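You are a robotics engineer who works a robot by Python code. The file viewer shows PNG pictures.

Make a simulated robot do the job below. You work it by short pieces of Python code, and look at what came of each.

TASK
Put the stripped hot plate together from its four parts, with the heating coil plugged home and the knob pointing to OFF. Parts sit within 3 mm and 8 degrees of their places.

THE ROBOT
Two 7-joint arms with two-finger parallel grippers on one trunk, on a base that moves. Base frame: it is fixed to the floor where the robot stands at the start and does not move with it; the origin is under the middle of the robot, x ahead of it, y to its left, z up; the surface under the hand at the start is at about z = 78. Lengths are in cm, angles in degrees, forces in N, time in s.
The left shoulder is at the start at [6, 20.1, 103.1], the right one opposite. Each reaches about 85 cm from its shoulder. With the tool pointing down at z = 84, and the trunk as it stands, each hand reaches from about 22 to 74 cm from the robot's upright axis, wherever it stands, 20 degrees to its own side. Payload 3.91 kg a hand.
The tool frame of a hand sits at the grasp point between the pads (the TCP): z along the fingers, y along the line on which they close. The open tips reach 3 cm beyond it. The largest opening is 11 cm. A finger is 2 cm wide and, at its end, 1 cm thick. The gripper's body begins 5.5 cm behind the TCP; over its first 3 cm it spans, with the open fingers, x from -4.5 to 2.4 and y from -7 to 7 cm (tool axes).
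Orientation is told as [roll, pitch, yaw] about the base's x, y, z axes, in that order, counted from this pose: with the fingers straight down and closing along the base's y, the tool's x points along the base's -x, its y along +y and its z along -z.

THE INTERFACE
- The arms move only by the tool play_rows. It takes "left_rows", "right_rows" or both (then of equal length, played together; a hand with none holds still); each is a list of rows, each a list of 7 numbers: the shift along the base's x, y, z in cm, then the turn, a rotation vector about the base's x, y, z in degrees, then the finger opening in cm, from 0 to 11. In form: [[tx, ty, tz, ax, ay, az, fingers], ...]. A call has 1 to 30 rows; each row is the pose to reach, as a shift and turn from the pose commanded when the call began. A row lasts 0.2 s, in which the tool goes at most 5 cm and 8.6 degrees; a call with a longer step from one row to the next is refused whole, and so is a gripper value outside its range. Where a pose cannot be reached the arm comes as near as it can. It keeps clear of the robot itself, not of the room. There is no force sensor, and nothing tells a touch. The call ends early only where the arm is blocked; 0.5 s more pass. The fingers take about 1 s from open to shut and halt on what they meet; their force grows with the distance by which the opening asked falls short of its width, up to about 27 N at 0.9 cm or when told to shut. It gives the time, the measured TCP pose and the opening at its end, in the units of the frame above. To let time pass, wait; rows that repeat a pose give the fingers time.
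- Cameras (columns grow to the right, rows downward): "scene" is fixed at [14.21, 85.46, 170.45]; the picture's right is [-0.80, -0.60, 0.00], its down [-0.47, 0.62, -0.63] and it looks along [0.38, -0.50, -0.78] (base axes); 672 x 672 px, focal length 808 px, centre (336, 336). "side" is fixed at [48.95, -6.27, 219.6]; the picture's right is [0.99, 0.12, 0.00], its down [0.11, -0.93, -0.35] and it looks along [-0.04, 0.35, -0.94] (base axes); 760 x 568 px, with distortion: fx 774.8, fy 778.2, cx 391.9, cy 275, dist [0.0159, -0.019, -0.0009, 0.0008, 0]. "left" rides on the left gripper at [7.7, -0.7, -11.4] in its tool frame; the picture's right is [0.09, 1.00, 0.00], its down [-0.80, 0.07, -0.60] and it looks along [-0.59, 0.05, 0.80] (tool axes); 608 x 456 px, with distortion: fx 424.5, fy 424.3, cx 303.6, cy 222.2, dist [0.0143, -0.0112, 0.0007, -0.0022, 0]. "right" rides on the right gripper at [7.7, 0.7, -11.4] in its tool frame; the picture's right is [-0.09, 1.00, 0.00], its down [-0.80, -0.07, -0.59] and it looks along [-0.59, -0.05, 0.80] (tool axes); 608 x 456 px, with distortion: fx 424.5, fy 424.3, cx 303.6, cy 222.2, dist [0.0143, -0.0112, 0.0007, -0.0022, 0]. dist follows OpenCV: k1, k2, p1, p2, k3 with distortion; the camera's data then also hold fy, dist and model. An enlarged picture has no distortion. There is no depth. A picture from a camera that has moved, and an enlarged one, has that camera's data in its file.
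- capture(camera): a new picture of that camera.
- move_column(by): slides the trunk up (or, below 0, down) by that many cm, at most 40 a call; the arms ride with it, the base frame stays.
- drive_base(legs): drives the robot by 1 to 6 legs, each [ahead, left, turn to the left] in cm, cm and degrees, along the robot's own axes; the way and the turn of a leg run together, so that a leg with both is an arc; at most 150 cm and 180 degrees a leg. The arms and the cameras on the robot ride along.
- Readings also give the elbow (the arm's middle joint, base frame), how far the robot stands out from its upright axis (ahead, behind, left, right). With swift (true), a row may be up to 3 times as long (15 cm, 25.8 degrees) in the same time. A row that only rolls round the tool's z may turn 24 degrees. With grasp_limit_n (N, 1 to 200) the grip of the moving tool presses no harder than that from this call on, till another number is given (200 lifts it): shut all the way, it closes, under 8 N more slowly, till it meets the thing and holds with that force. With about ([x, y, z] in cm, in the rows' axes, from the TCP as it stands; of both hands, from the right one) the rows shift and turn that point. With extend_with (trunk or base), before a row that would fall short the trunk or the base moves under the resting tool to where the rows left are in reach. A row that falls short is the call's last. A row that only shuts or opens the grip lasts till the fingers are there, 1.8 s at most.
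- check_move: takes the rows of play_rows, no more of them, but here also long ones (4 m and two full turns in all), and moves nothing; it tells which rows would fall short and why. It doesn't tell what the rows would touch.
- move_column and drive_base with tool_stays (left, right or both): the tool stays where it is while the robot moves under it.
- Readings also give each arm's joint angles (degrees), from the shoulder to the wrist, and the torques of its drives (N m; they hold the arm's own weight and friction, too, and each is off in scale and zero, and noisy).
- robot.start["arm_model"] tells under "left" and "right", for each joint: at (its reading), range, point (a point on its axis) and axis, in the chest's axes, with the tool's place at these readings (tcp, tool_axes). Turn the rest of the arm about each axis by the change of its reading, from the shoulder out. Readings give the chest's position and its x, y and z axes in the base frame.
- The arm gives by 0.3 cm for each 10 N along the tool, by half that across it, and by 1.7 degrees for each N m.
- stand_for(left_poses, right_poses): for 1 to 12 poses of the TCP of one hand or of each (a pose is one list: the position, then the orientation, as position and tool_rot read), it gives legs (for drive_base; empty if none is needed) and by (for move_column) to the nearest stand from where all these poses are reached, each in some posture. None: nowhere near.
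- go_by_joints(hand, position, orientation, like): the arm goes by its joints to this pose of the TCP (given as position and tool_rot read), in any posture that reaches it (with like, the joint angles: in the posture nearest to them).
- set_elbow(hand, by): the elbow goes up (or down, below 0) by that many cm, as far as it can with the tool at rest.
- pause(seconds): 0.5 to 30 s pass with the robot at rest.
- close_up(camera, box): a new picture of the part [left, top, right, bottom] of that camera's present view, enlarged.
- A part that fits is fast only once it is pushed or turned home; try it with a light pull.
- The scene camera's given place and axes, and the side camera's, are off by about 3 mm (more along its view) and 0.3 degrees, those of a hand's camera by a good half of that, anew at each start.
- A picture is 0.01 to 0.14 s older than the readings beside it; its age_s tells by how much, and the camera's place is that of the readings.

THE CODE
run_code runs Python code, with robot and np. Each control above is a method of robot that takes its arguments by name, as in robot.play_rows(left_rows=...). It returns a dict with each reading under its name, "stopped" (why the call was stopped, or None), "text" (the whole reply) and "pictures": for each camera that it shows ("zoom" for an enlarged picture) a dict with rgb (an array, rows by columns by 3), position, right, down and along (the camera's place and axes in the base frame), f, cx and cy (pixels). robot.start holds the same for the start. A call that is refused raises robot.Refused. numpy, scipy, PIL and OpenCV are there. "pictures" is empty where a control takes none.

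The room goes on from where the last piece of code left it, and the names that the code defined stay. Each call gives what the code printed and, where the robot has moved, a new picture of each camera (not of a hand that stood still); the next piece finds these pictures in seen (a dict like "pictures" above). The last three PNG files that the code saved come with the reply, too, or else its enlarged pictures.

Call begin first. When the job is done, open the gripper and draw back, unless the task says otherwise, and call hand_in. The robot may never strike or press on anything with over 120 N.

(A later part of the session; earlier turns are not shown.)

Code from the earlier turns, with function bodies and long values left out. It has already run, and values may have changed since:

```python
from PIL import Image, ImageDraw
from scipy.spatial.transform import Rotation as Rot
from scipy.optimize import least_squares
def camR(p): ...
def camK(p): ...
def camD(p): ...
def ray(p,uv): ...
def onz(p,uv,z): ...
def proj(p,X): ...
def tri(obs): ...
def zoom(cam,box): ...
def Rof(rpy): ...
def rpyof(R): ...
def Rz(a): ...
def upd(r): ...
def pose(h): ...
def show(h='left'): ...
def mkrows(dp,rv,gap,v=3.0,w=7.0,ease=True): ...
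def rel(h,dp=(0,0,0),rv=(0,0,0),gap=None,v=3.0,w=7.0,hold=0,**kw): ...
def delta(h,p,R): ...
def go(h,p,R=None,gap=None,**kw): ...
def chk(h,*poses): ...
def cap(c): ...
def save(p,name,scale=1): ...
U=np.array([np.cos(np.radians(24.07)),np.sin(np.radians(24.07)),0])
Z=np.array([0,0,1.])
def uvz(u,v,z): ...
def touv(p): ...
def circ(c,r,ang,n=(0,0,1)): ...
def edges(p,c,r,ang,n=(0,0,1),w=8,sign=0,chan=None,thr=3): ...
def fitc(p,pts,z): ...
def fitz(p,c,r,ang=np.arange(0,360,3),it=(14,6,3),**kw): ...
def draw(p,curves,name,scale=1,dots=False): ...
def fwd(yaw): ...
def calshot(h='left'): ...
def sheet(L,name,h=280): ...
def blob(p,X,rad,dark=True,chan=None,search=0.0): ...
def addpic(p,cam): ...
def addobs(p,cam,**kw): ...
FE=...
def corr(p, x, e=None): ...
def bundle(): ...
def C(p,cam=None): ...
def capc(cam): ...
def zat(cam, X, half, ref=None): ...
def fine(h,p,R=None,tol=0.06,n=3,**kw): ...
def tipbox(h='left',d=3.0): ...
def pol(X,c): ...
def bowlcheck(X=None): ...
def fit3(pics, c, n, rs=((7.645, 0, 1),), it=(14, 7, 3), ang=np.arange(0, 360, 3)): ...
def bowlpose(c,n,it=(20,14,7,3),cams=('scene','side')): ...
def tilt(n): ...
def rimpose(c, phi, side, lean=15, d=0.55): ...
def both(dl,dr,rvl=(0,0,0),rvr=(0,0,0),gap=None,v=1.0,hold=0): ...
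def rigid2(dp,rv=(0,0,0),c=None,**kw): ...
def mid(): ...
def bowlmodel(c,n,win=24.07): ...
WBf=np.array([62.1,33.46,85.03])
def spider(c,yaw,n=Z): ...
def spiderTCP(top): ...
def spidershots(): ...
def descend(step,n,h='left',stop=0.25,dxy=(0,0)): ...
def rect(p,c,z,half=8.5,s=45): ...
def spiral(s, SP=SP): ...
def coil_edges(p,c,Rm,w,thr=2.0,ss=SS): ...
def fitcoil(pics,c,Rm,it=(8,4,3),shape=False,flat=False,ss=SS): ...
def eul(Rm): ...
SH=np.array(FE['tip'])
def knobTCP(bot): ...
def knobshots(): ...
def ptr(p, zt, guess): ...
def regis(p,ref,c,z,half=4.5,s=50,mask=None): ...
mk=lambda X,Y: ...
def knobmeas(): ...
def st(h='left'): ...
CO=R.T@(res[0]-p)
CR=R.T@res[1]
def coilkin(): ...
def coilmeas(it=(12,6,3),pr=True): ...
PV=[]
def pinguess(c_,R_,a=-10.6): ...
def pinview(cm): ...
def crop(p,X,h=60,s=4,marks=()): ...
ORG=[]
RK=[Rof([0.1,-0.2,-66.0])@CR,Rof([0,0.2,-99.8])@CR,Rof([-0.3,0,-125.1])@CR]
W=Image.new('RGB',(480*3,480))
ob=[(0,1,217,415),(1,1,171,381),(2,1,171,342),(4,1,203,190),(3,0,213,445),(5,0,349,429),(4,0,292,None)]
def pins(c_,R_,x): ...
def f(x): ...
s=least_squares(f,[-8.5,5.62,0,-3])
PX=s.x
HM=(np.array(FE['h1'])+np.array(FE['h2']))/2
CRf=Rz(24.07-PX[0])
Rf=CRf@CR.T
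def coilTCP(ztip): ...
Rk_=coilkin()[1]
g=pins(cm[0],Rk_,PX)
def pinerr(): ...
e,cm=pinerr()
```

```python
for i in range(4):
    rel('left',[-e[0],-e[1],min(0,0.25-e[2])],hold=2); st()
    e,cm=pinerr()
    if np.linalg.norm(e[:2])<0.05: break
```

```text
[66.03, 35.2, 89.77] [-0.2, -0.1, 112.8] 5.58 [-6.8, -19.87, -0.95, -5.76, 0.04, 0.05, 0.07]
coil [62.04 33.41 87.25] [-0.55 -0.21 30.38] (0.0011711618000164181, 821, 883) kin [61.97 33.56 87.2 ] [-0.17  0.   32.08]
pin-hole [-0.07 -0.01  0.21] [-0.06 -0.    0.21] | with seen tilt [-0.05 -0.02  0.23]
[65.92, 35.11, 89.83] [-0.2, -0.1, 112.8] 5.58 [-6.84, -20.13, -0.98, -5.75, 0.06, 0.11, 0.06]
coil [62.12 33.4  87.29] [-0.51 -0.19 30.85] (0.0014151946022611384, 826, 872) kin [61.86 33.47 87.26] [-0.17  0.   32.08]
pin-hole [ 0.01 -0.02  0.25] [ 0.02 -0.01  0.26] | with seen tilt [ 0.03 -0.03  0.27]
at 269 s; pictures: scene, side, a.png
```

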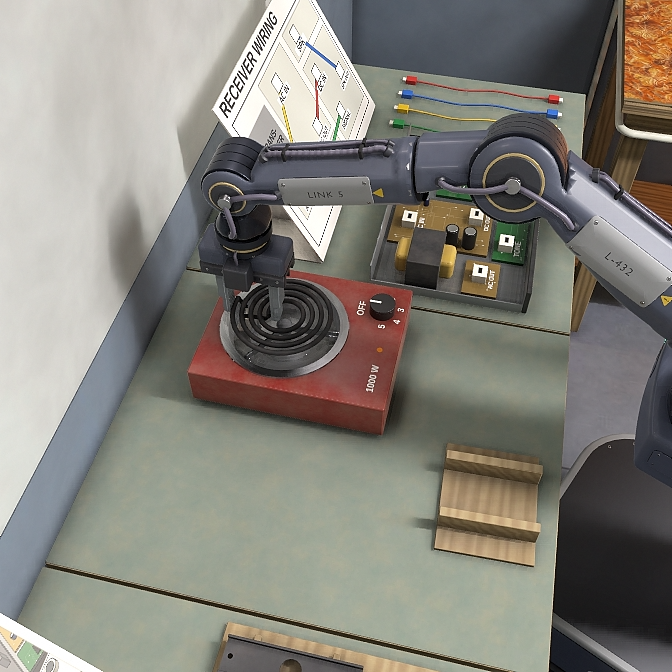

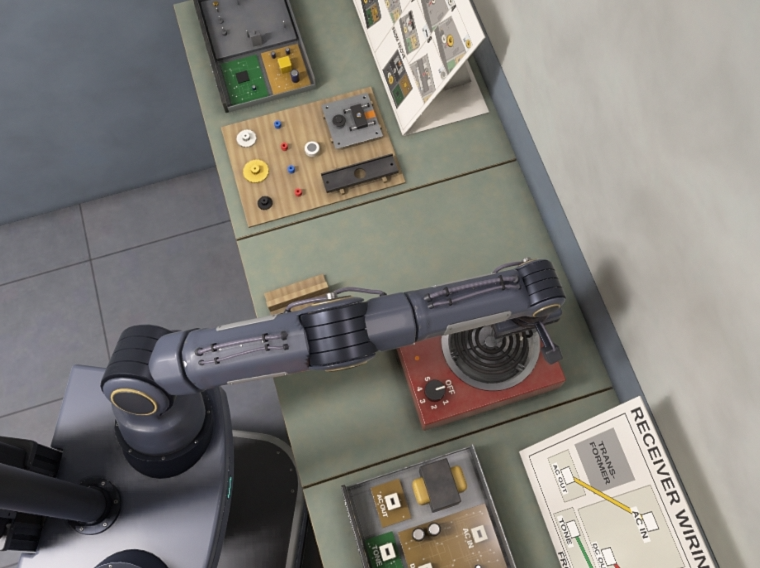

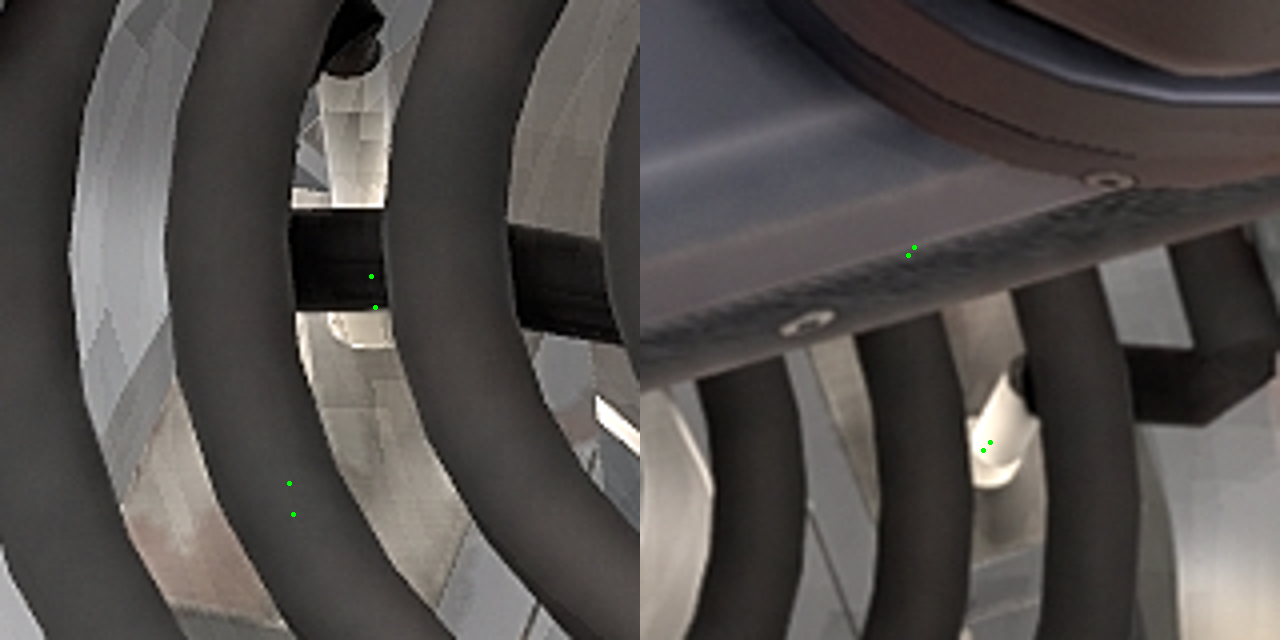

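```python
descend(0.25,3,stop=0.3); e,cm=pinerr()
if e[2]<-0.25:
    descend(0.25,4,stop=0.3); e,cm=pinerr()
save(cm[2],'b.png')
```

```text
89.58 [66.11, 35.15, 89.82] [-0.1, -0.1, 112.8] 5.58 [-6.99, -20.17, -0.94, -5.67, 0.05, 0.03, 0.02]
89.33 [65.98, 35.14, 89.33] [-0.1, -0.1, 112.8] 5.58 [-6.96, -20.11, -1.03, -6.04, 0.13, 0.11, 0.07]
89.08 [65.93, 35.35, 89.14] [-0.1, -0.1, 112.8] 5.58 [-6.51, -20.2, -0.7, -6.2, 0.15, 0.07, 0.0]
coil [62.12 33.46 86.49] [-0.49 -0.22 31.41] (0.0030016909364406485, 817, 861) kin [61.87 33.71 86.58] [-0.15  0.1  32.08]
pin-hole [ 0.01  0.04 -0.56] [ 0.02  0.05 -0.55] | with seen tilt [ 0.03  0.04 -0.53]
88.89 [66.11, 35.24, 88.91] [-0.1, -0.1, 112.8] 5.58 [-6.77, -20.22, -0.75, -5.78, 0.08, 0.01, 0.05]
88.64 [66.14, 35.15, 88.72] [-0.1, -0.1, 112.8] 5.58 [-6.64, -20.44, -0.8, -5.88, 0.09, -0.2, 0.02]
88.39 [66.12, 35.21, 88.41] [-0.2, -0.1, 112.8] 5.58 [-6.72, -19.93, -0.98, -5.82, 0.18, 0.13, 0.1]
88.14 [66.13, 35.21, 88.38] [-0.1, -0.1, 112.8] 5.58 [-6.36, -16.9, 0.06, -4.43, 0.37, 0.42, 0.01]
coil [62.16 33.42 85.81] [-0.46 -0.2  30.64] (0.0019406351666405586, 796, 849) kin [62.07 33.57 85.82] [-0.15  0.1  32.08]
pin-hole [ 0.04  0.   -1.24] [ 0.05  0.01 -1.24] | with seen tilt [ 0.06 -0.   -1.21]
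at 273 s; pictures: scene, left, side, a.png, b.png
```

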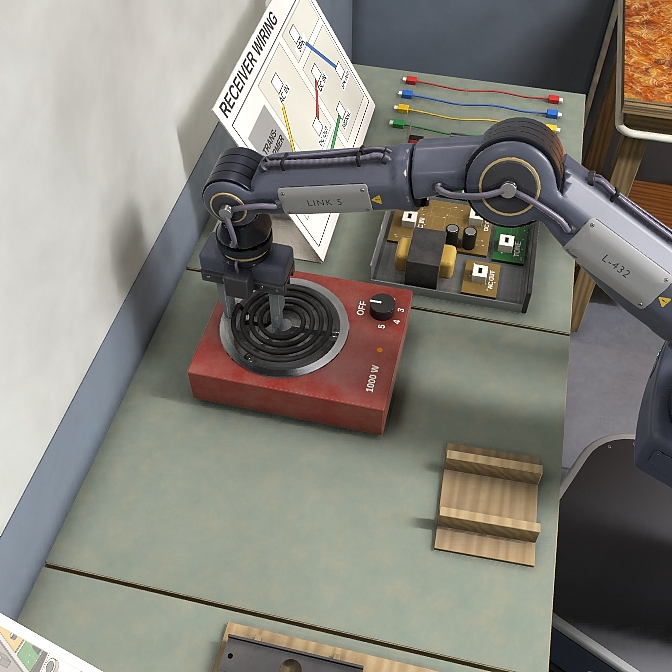

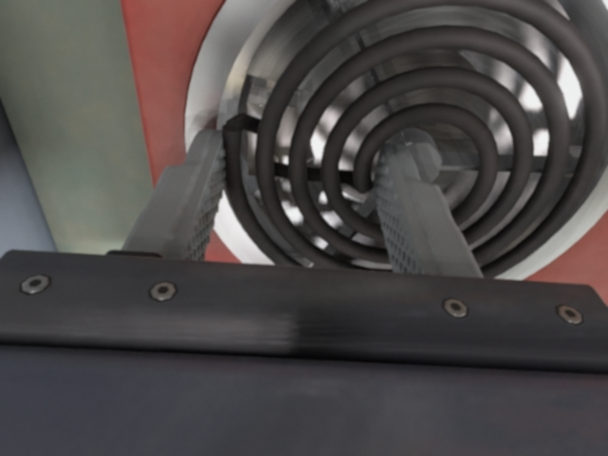

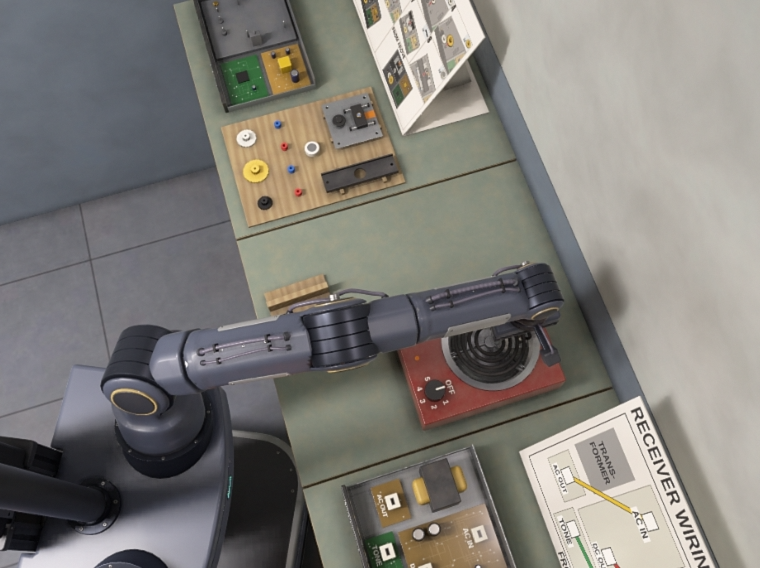

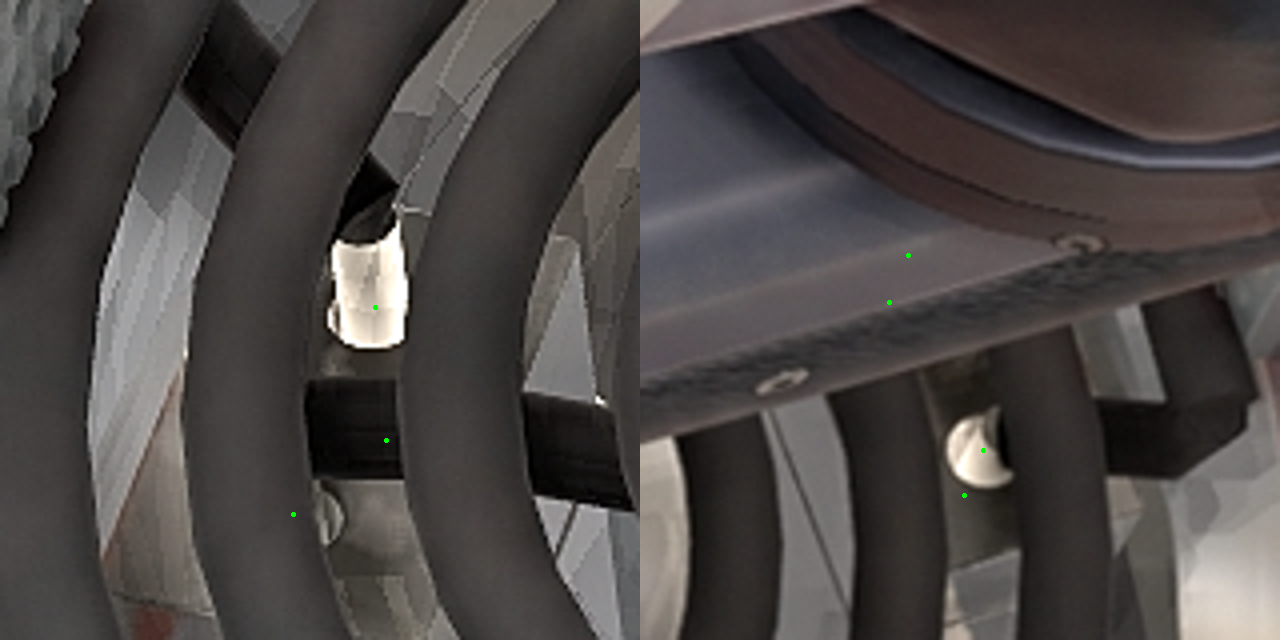

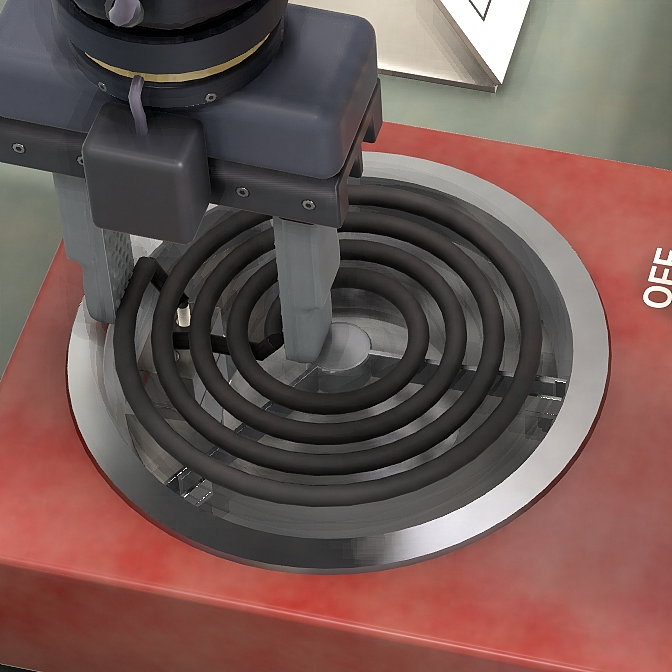

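```python
rel('left',[0,0,0.32],hold=1); st()
rel('left',gap=6.7,hold=2); rel('left',[0,0,2.5],v=0.8); show()
def coilfree(c_,R_,it=(8,5,3)):
    a=zat('scene',c_,80); b=zat('side',c_,70); res=fitcoil([a,b],c_,R_,it=it)
    pz=(res[0]+res[1]@Rz(PX[0])@np.array([5.61,0,0]))
    print('coil',res[0],eul(res[1]),res[2:],'over pins',pz); return res[0],res[1],a,b
cm=coilfree(cm[0]-[0,0,0.1],cm[1])
```

```text
[65.99, 35.19, 88.42] [-0.1, -0.1, 112.8] 5.58 [-7.13, -20.45, -1.33, -5.42, 0.03, 0.07, 0.03]
t 276.5 left [66.02, 35.1, 91.03] [-0.1, -0.1, 112.8] gap 6.7 q [-0.1, 62.3, -44.1, 39.7, 19.7, 78.5, 89.1] elb [37.46, 22.88, 117.54] chest [1.77, -2.32, 102.98]
coil [62.13 33.42 85.58] [-0.17 -0.06 31.25] (0.0011419962354594082, 850, 895) over pins [67.28 35.64 85.59]
at 276 s; pictures: scene, left, side, 518_zoom.png, 519_zoom.png
```

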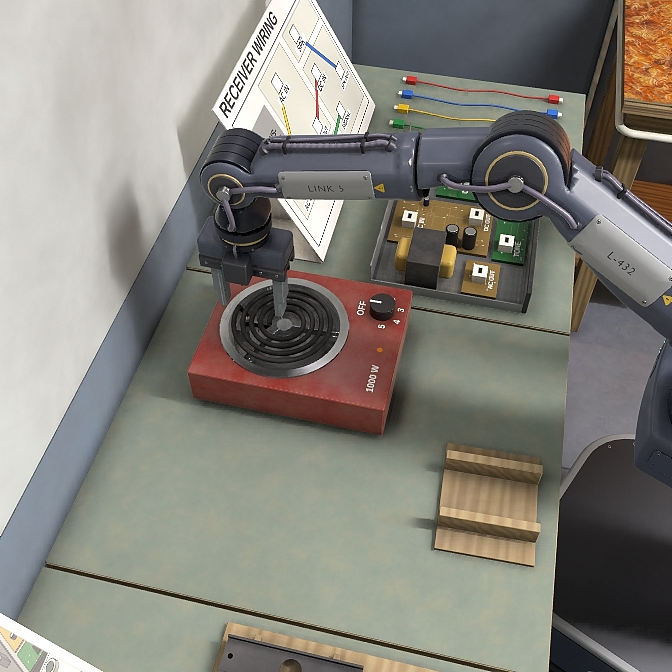

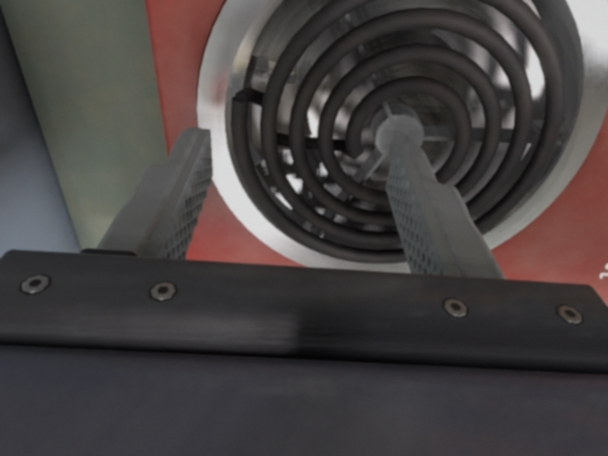

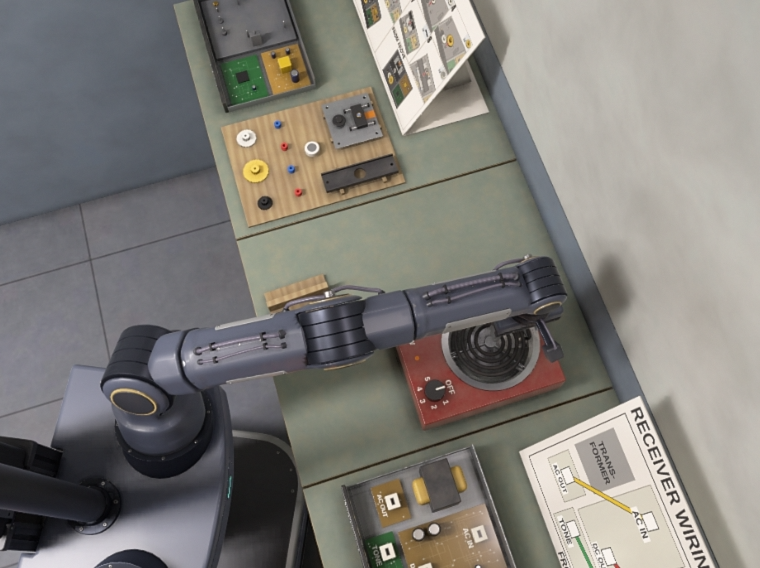

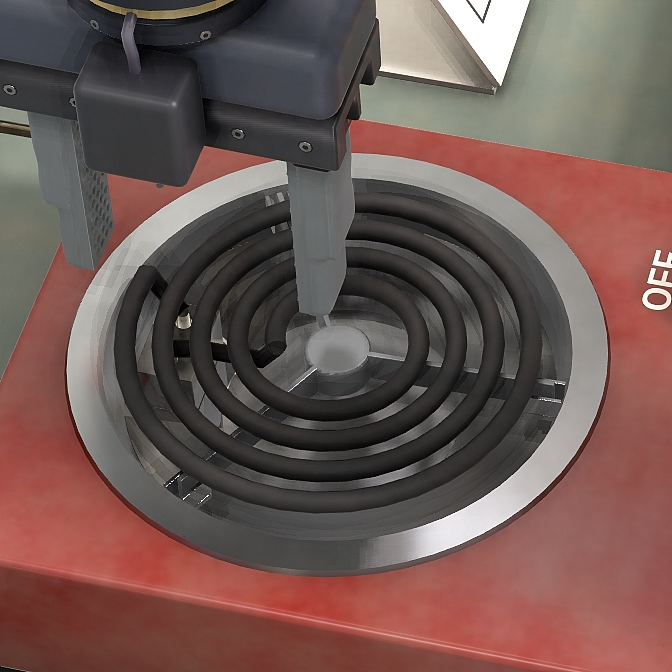

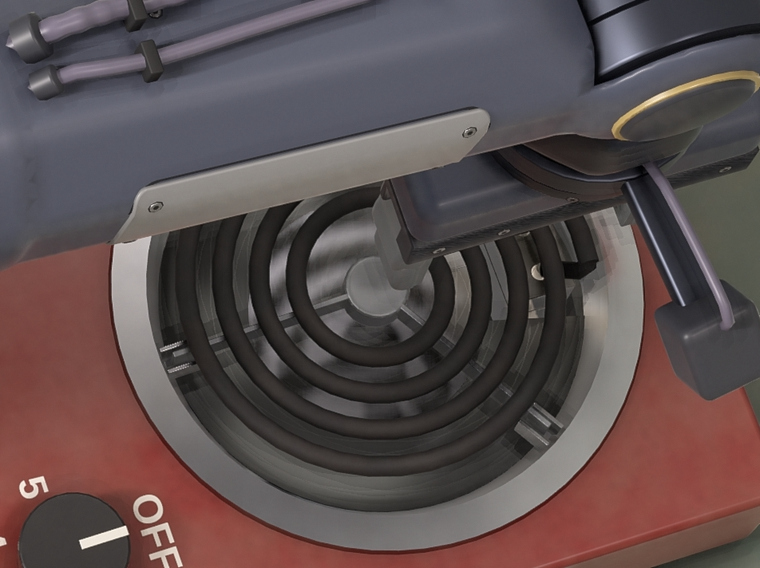

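```python
CF=cm[0].copy()
Pp=CF+4.2*U; Pp[2]=85.92+3.17
rel('left',[0,0,0.5],gap=0,hold=2); fine('left',Pp+[0,0,0.8],[0,0,114],v=1); show()
descend(0.25,7,stop=0.75)
cm=coilfree(cm[0],cm[1],it=(6,3))
rel('left',[0,0,2.5],v=0.6); show()
cm=coilfree(cm[0],cm[1],it=(6,3))
```

```text
t 280.3 left [65.97, 35.03, 89.74] [-0.2, -0.2, 113.9] gap 0.0 q [-0.8, 63.6, -46.3, 41.2, 22.0, 76.5, 89.4] elb [38.06, 22.2, 117.56] chest [1.68, -2.32, 103.2]
89.49 [65.99, 35.02, 89.61] [-0.3, -0.2, 113.9] 0.0 [-6.38, -19.29, -0.68, -5.2, 0.09, -0.06, 0.02]
89.24 [65.98, 35.08, 89.38] [-0.3, -0.2, 113.9] 0.0 [-6.44, -19.13, -0.94, -5.29, 0.07, -0.02, 0.03]
88.99 [65.91, 35.08, 89.09] [-0.5, -0.3, 113.9] 0.0 [-5.49, -17.41, -0.79, -4.7, -0.05, 0.19, 0.04]
88.74 [65.9, 35.07, 89.08] [-0.6, -0.2, 113.9] 0.0 [-4.93, -15.31, -0.49, -2.35, -0.02, 0.35, 0.02]
88.49 [65.9, 35.07, 89.08] [-0.6, -0.3, 113.9] 0.0 [-4.25, -12.06, 0.3, -2.51, 0.3, -0.32, 0.09]
88.24 [65.91, 35.07, 89.08] [-0.4, -0.2, 113.8] 0.0 [-2.75, -10.26, 0.21, -2.2, 0.14, -0.85, 0.02]
contact
coil [62.12 33.42 85.65] [-0.16 -0.05 31.34] (0.0010215381996704354, 804, 869) over pins [67.27 35.64 85.66]
t 285.1 left [65.86, 35.1, 90.65] [-0.3, -0.4, 113.9] gap 0.0 q [-0.9, 62.8, -46.2, 40.7, 21.6, 77.6, 89.6] elb [37.66, 22.17, 117.82] chest [1.79, -2.35, 103.12]
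coil [62.12 33.41 85.65] [-0.19 -0.03 31.34] (0.0003538166710014279, 834, 898) over pins [67.27 35.64 85.66]
at 285 s; pictures: scene, left, side, 533_zoom.png, 535_zoom.png, 536_zoom.png
```

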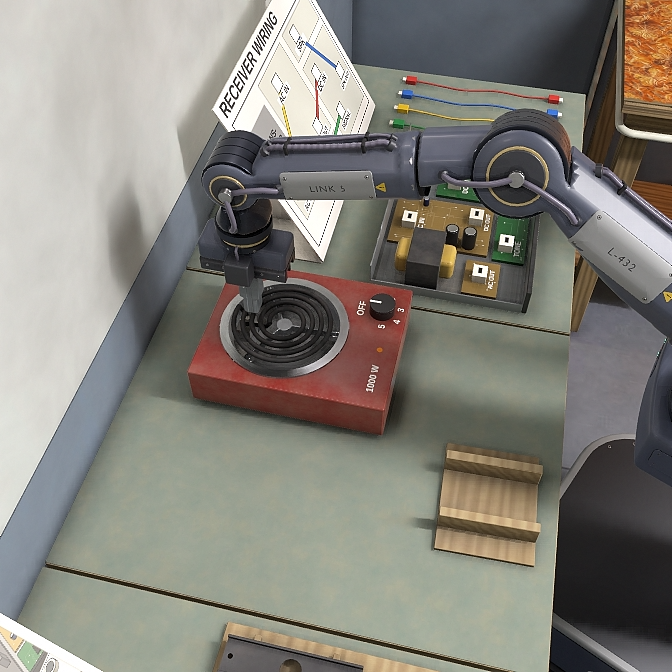

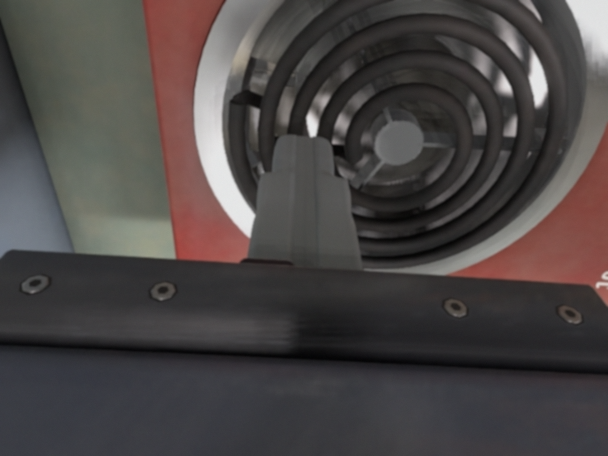

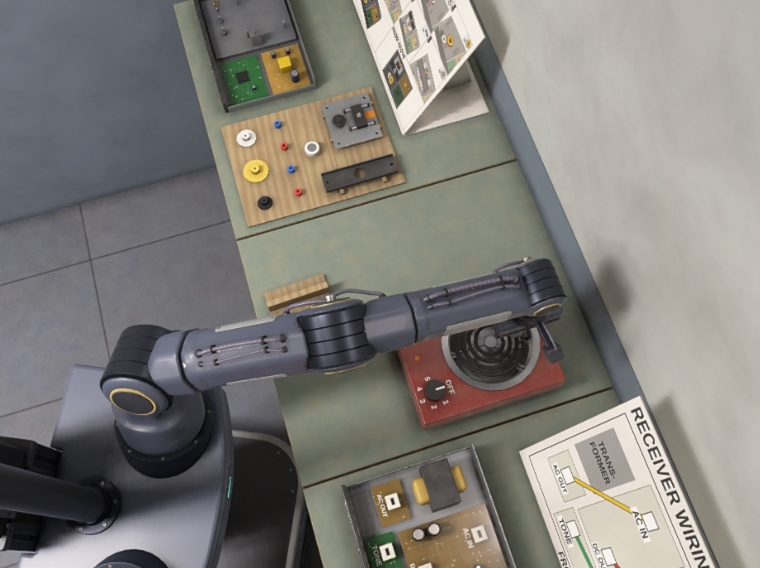

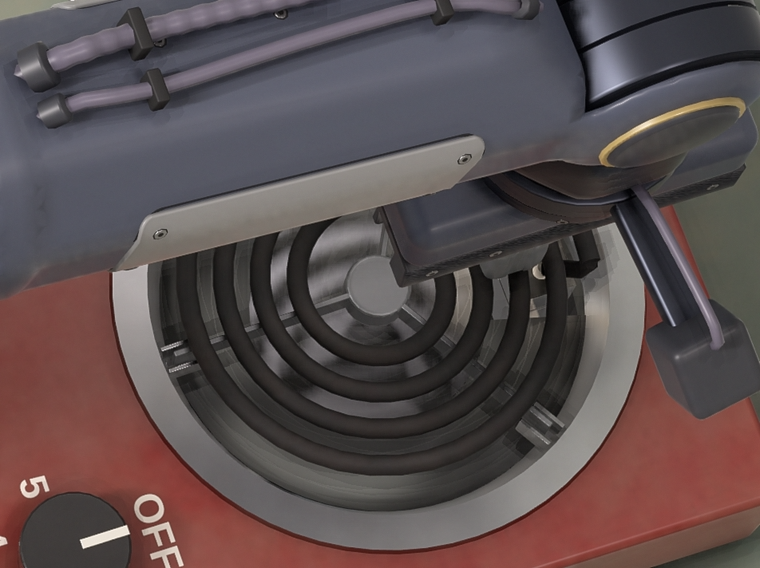

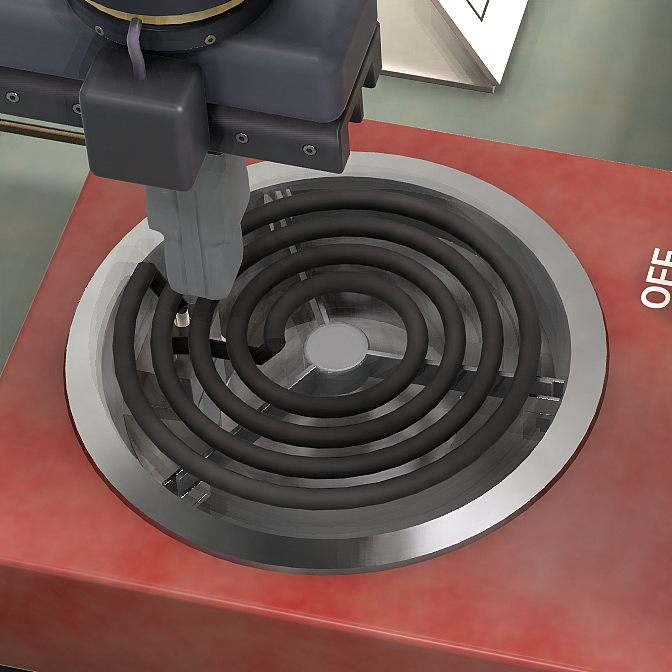

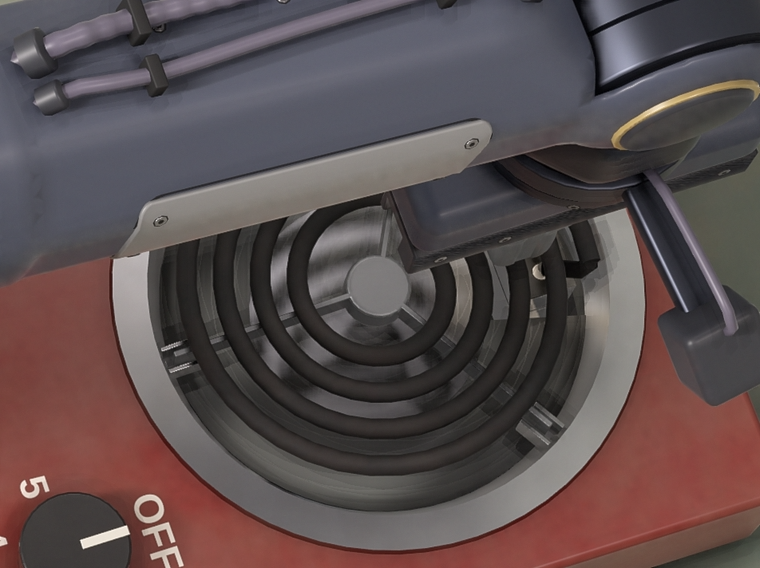

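```python
Pq=np.array([66.03,35.13,88.52])
rel('left',[0,0,0.5],gap=6.9,hold=2); fine('left',Pq+[0,0,1.6],[0,0,112.8],v=1)
go('left',Pq+[0,0,0.5],[0,0,112.8],v=0.5); go('left',Pq,[0,0,112.8],v=0.25,hold=1); st()
rel('left',gap=0,hold=2,grasp_limit_n=12); st()
cm=coilfree(cm[0],cm[1],it=(6,3))
for i in range(2):
    rel('left',[0,0,0.15],hold=2); st()
cm=coilfree(cm[0],cm[1],it=(8,5,3))
```

```text
[65.93, 35.23, 88.71] [-0.3, 0.0, 113.2] 6.93 [-6.27, -19.02, -1.1, -5.75, 0.12, 0.14, 0.08]
[65.95, 35.27, 88.69] [-0.2, -0.1, 113.0] 5.65 [-7.16, -19.14, -0.48, -4.64, 0.2, 0.61, -0.02]
coil [62.12 33.41 85.66] [-0.18 -0.02 31.37] (0.00037915485661710324, 812, 869) over pins [67.27 35.64 85.66]
[65.95, 35.27, 88.69] [-0.1, -0.1, 113.1] 5.65 [-8.99, -21.31, -0.96, -7.42, 0.37, -0.26, 0.07]
[65.96, 35.27, 88.7] [0.1, 0.0, 113.1] 5.65 [-8.92, -22.47, -0.84, -7.92, 0.49, -0.19, 0.0]
coil [62.12 33.41 85.65] [-0.18 -0.01 31.3 ] (0.0005417751782416103, 807, 869) over pins [67.27 35.63 85.66]
at 295 s; pictures: scene, left, side, 547_zoom.png, 550_zoom.png, 551_zoom.png
```

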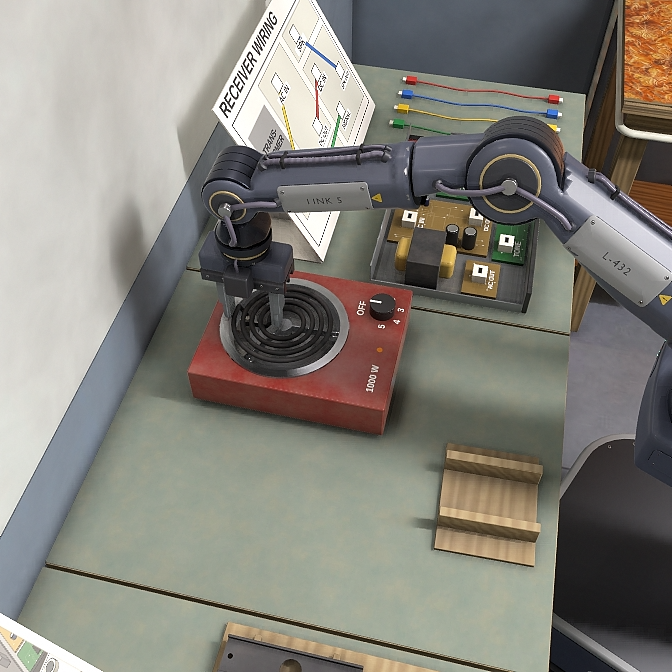

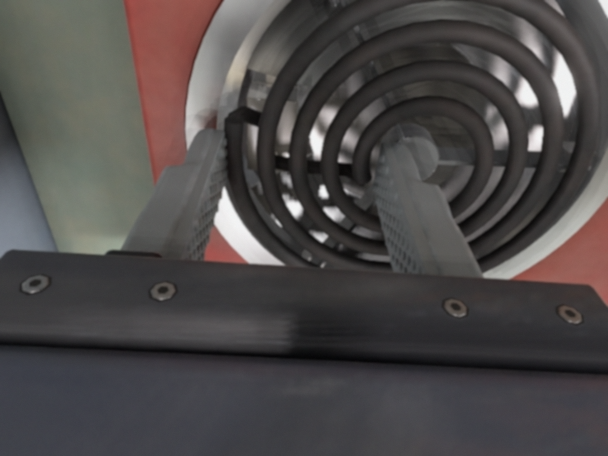

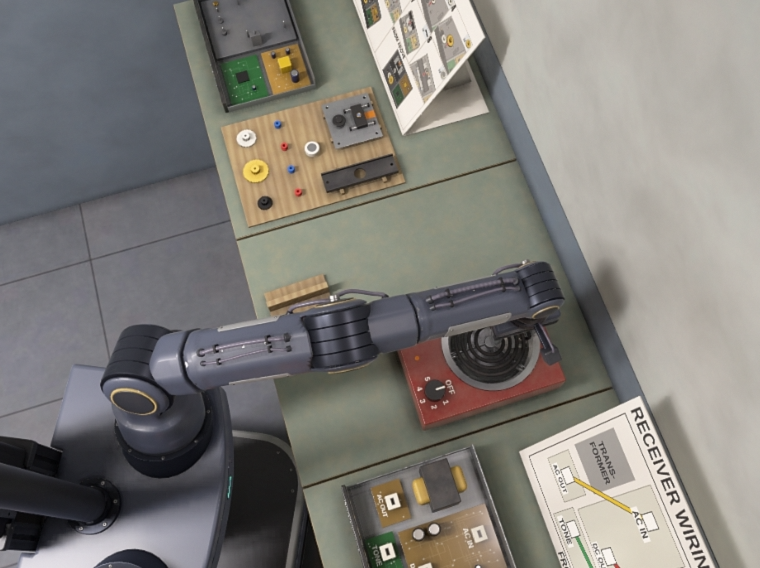

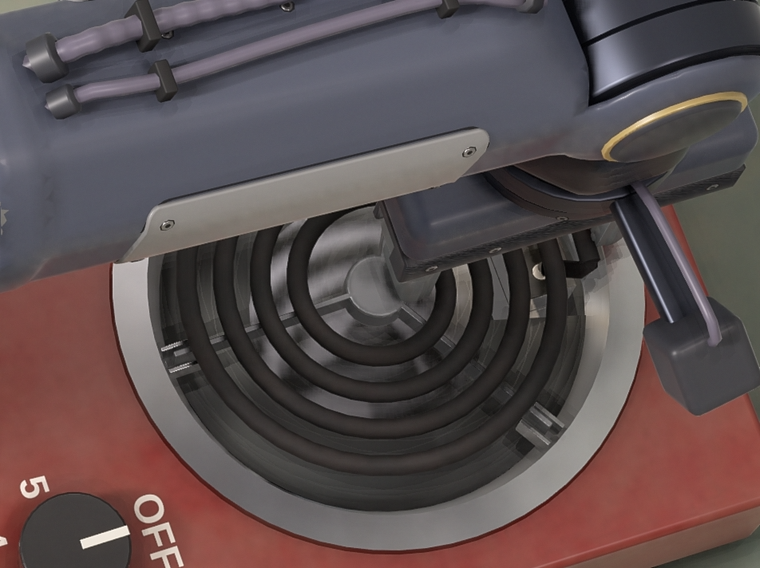

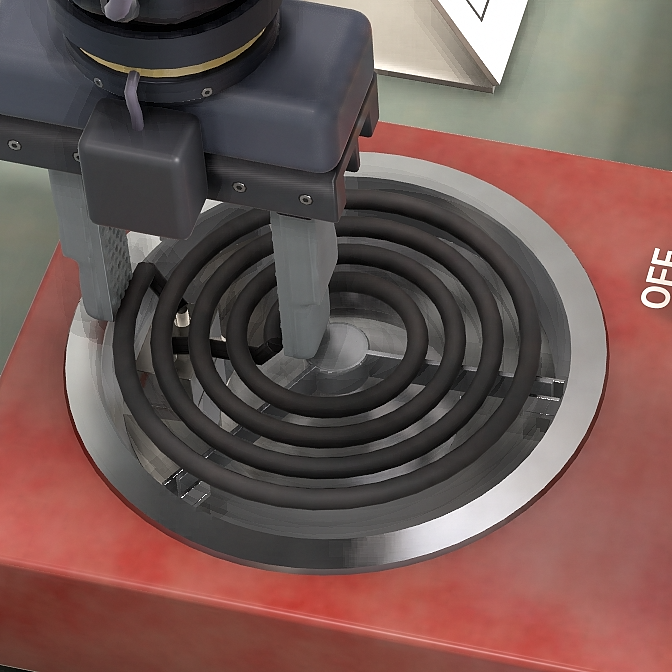

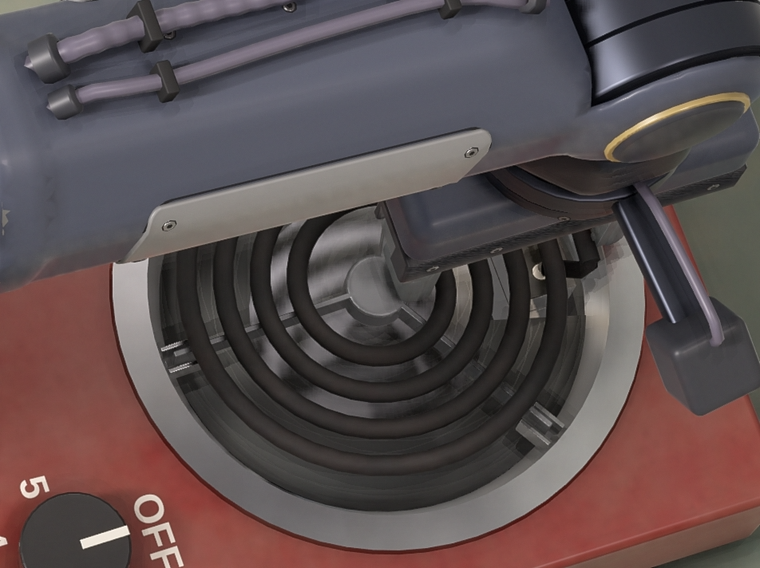

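```python
rel('left',[0,0,-0.3],hold=1); rel('left',gap=6.8,hold=2,grasp_limit_n=200); rel('left',[0,0,3],v=0.8); rel('left',[-6,0,9],v=2)
go('left',[30,50,108],[0,0,30],gap=11); rel('right',gap=11,hold=2); show(); show('right')
upd(robot.pause(seconds=2))
cm=coilfree(cm[0],cm[1],it=(6,3)); a,b=cm[2:]
print('bowl',fit3([a,b],WBf,Z,((8.8,0,-1),),it=(4,3)), 'inner',fitz(b,WBf,7.645,sign=1,it=(4,3)))
print('hub',fitz(b,[62.1,33.48,85.27],1.0,ang=np.arange(0,181,4),it=(4,3)))
ka=zat('scene',SH,56); kb=zat('side',SH,63); pa=ptr(ka,86.75,SH+U); pb=ptr(kb,86.75,SH+U); print('knob',pa[1],pb[1],tri([(ka,pa[3]),(kb,pb[3])])[0]-U,SH)
save(zoom('side',[380,265,580,435]),'a.png'); save(zoom('scene',[180,230,420,470]),'b.png')
```

```text
t 305.3 left [30.31, 50.12, 108.01] [0.1, 0.2, 30.1] gap 10.99 q [-4.6, -0.1, -48.9, 87.5, -14.7, 78.6, -12.6] elb [7.64, 29.3, 134.54] chest [1.62, -2.27, 103.11]
t 305.3 right [34.06, -22.3, 110.36] [0.0, -0.1, 0.1] gap 10.99 q [72.7, -23.5, 72.5, 107.7, 2.4, 79.2, -2.5] elb [3.58, -21.05, 136.3] chest [1.62, -2.27, 103.11]
coil [62.12 33.42 85.66] [-0.1  -0.06 31.72] (0.0016782499942317175, 906, 962) over pins [67.25 35.68 85.67]
bowl (array([62.11, 33.47, 85.03]), array([-0.,  0.,  1.]), 0.0013021678767062284, 239, 240) inner (array([62.11, 33.48, 85.03]), np.float64(7.644120208022865), np.float64(0.001063935652092951), 120)
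hub (array([62.07, 33.5 , 85.27]), np.float64(1.0079977125436375), np.float64(0.008264638180745743), 46)
knob 24.028733965311858 23.984149792245432 [52.9  23.3  86.75] [52.9  23.31 86.2 ]
at 307 s; pictures: scene, right, left, side, a.png, b.png
```

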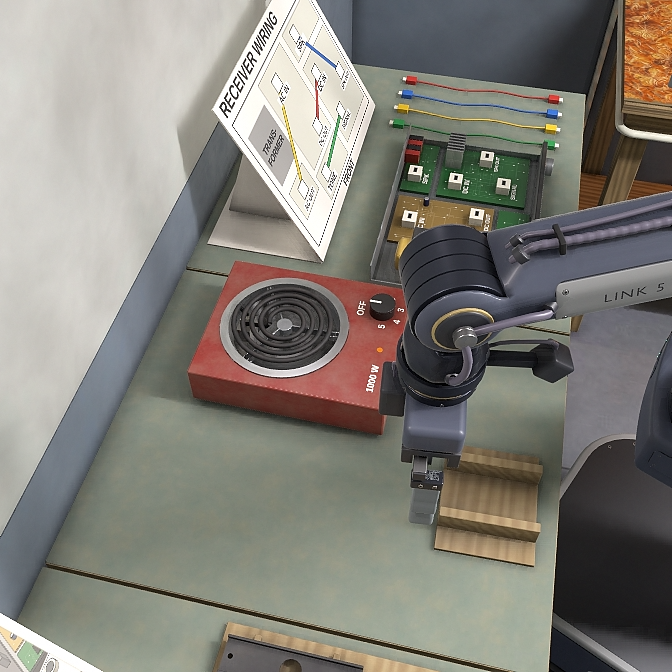

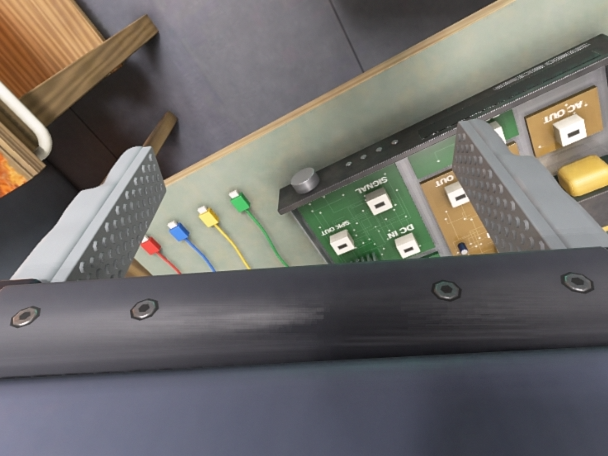

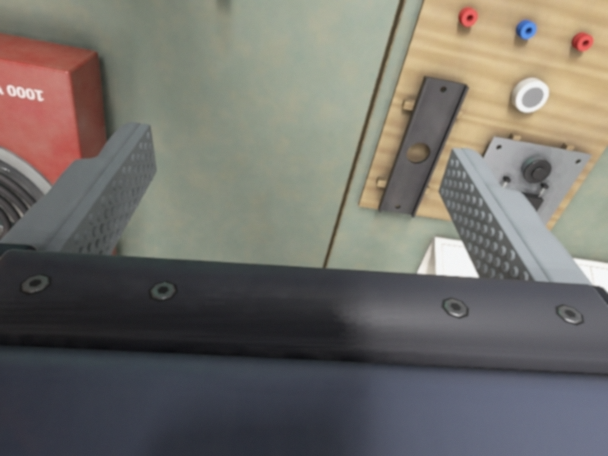

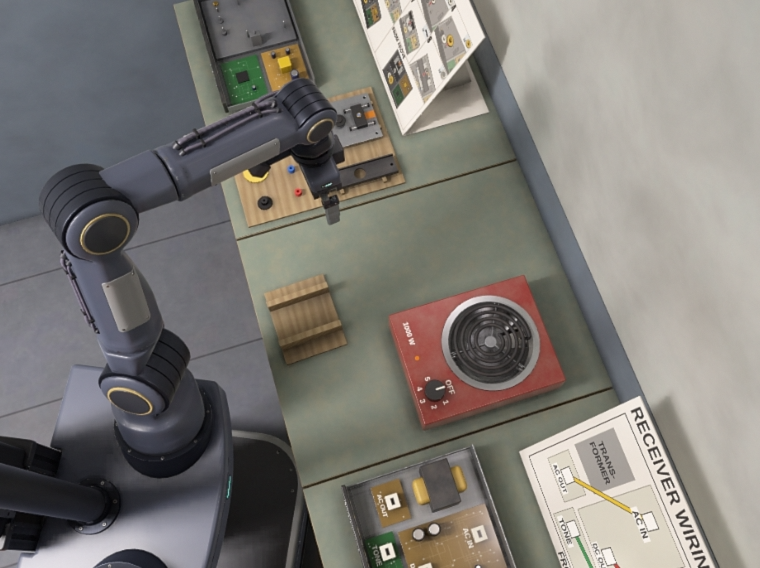

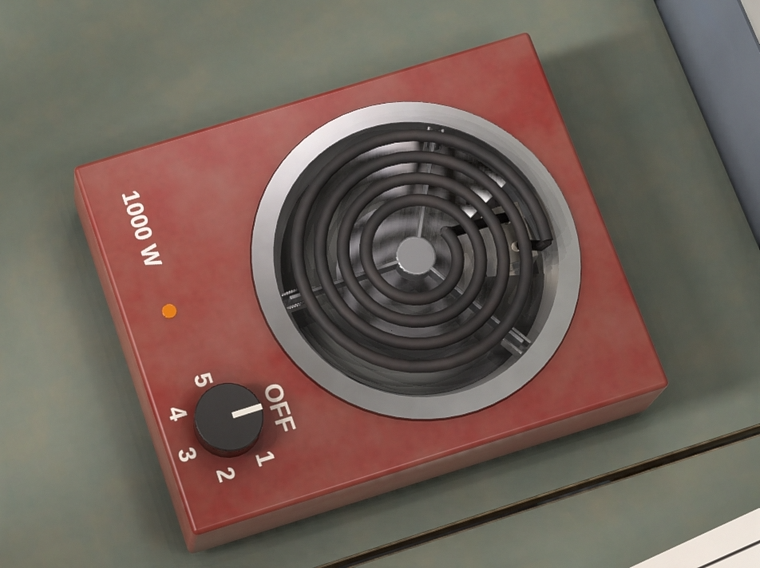

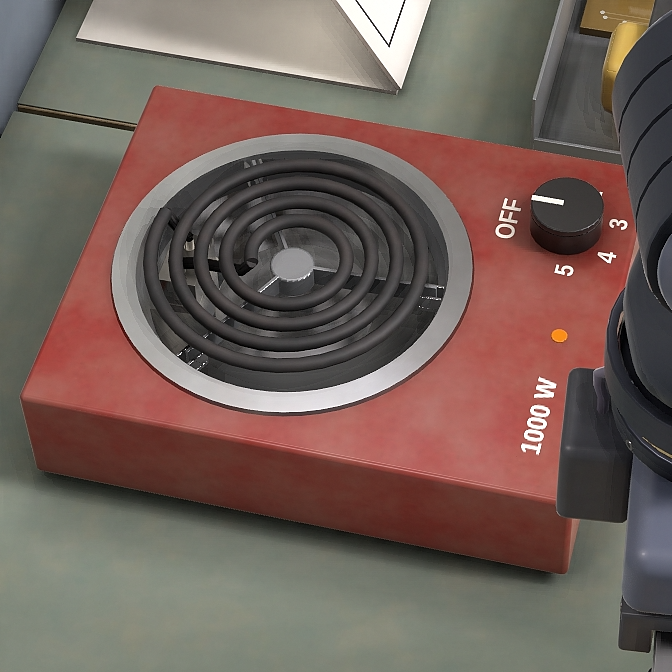

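Request:
hand_in()

```text
Handed in.
```

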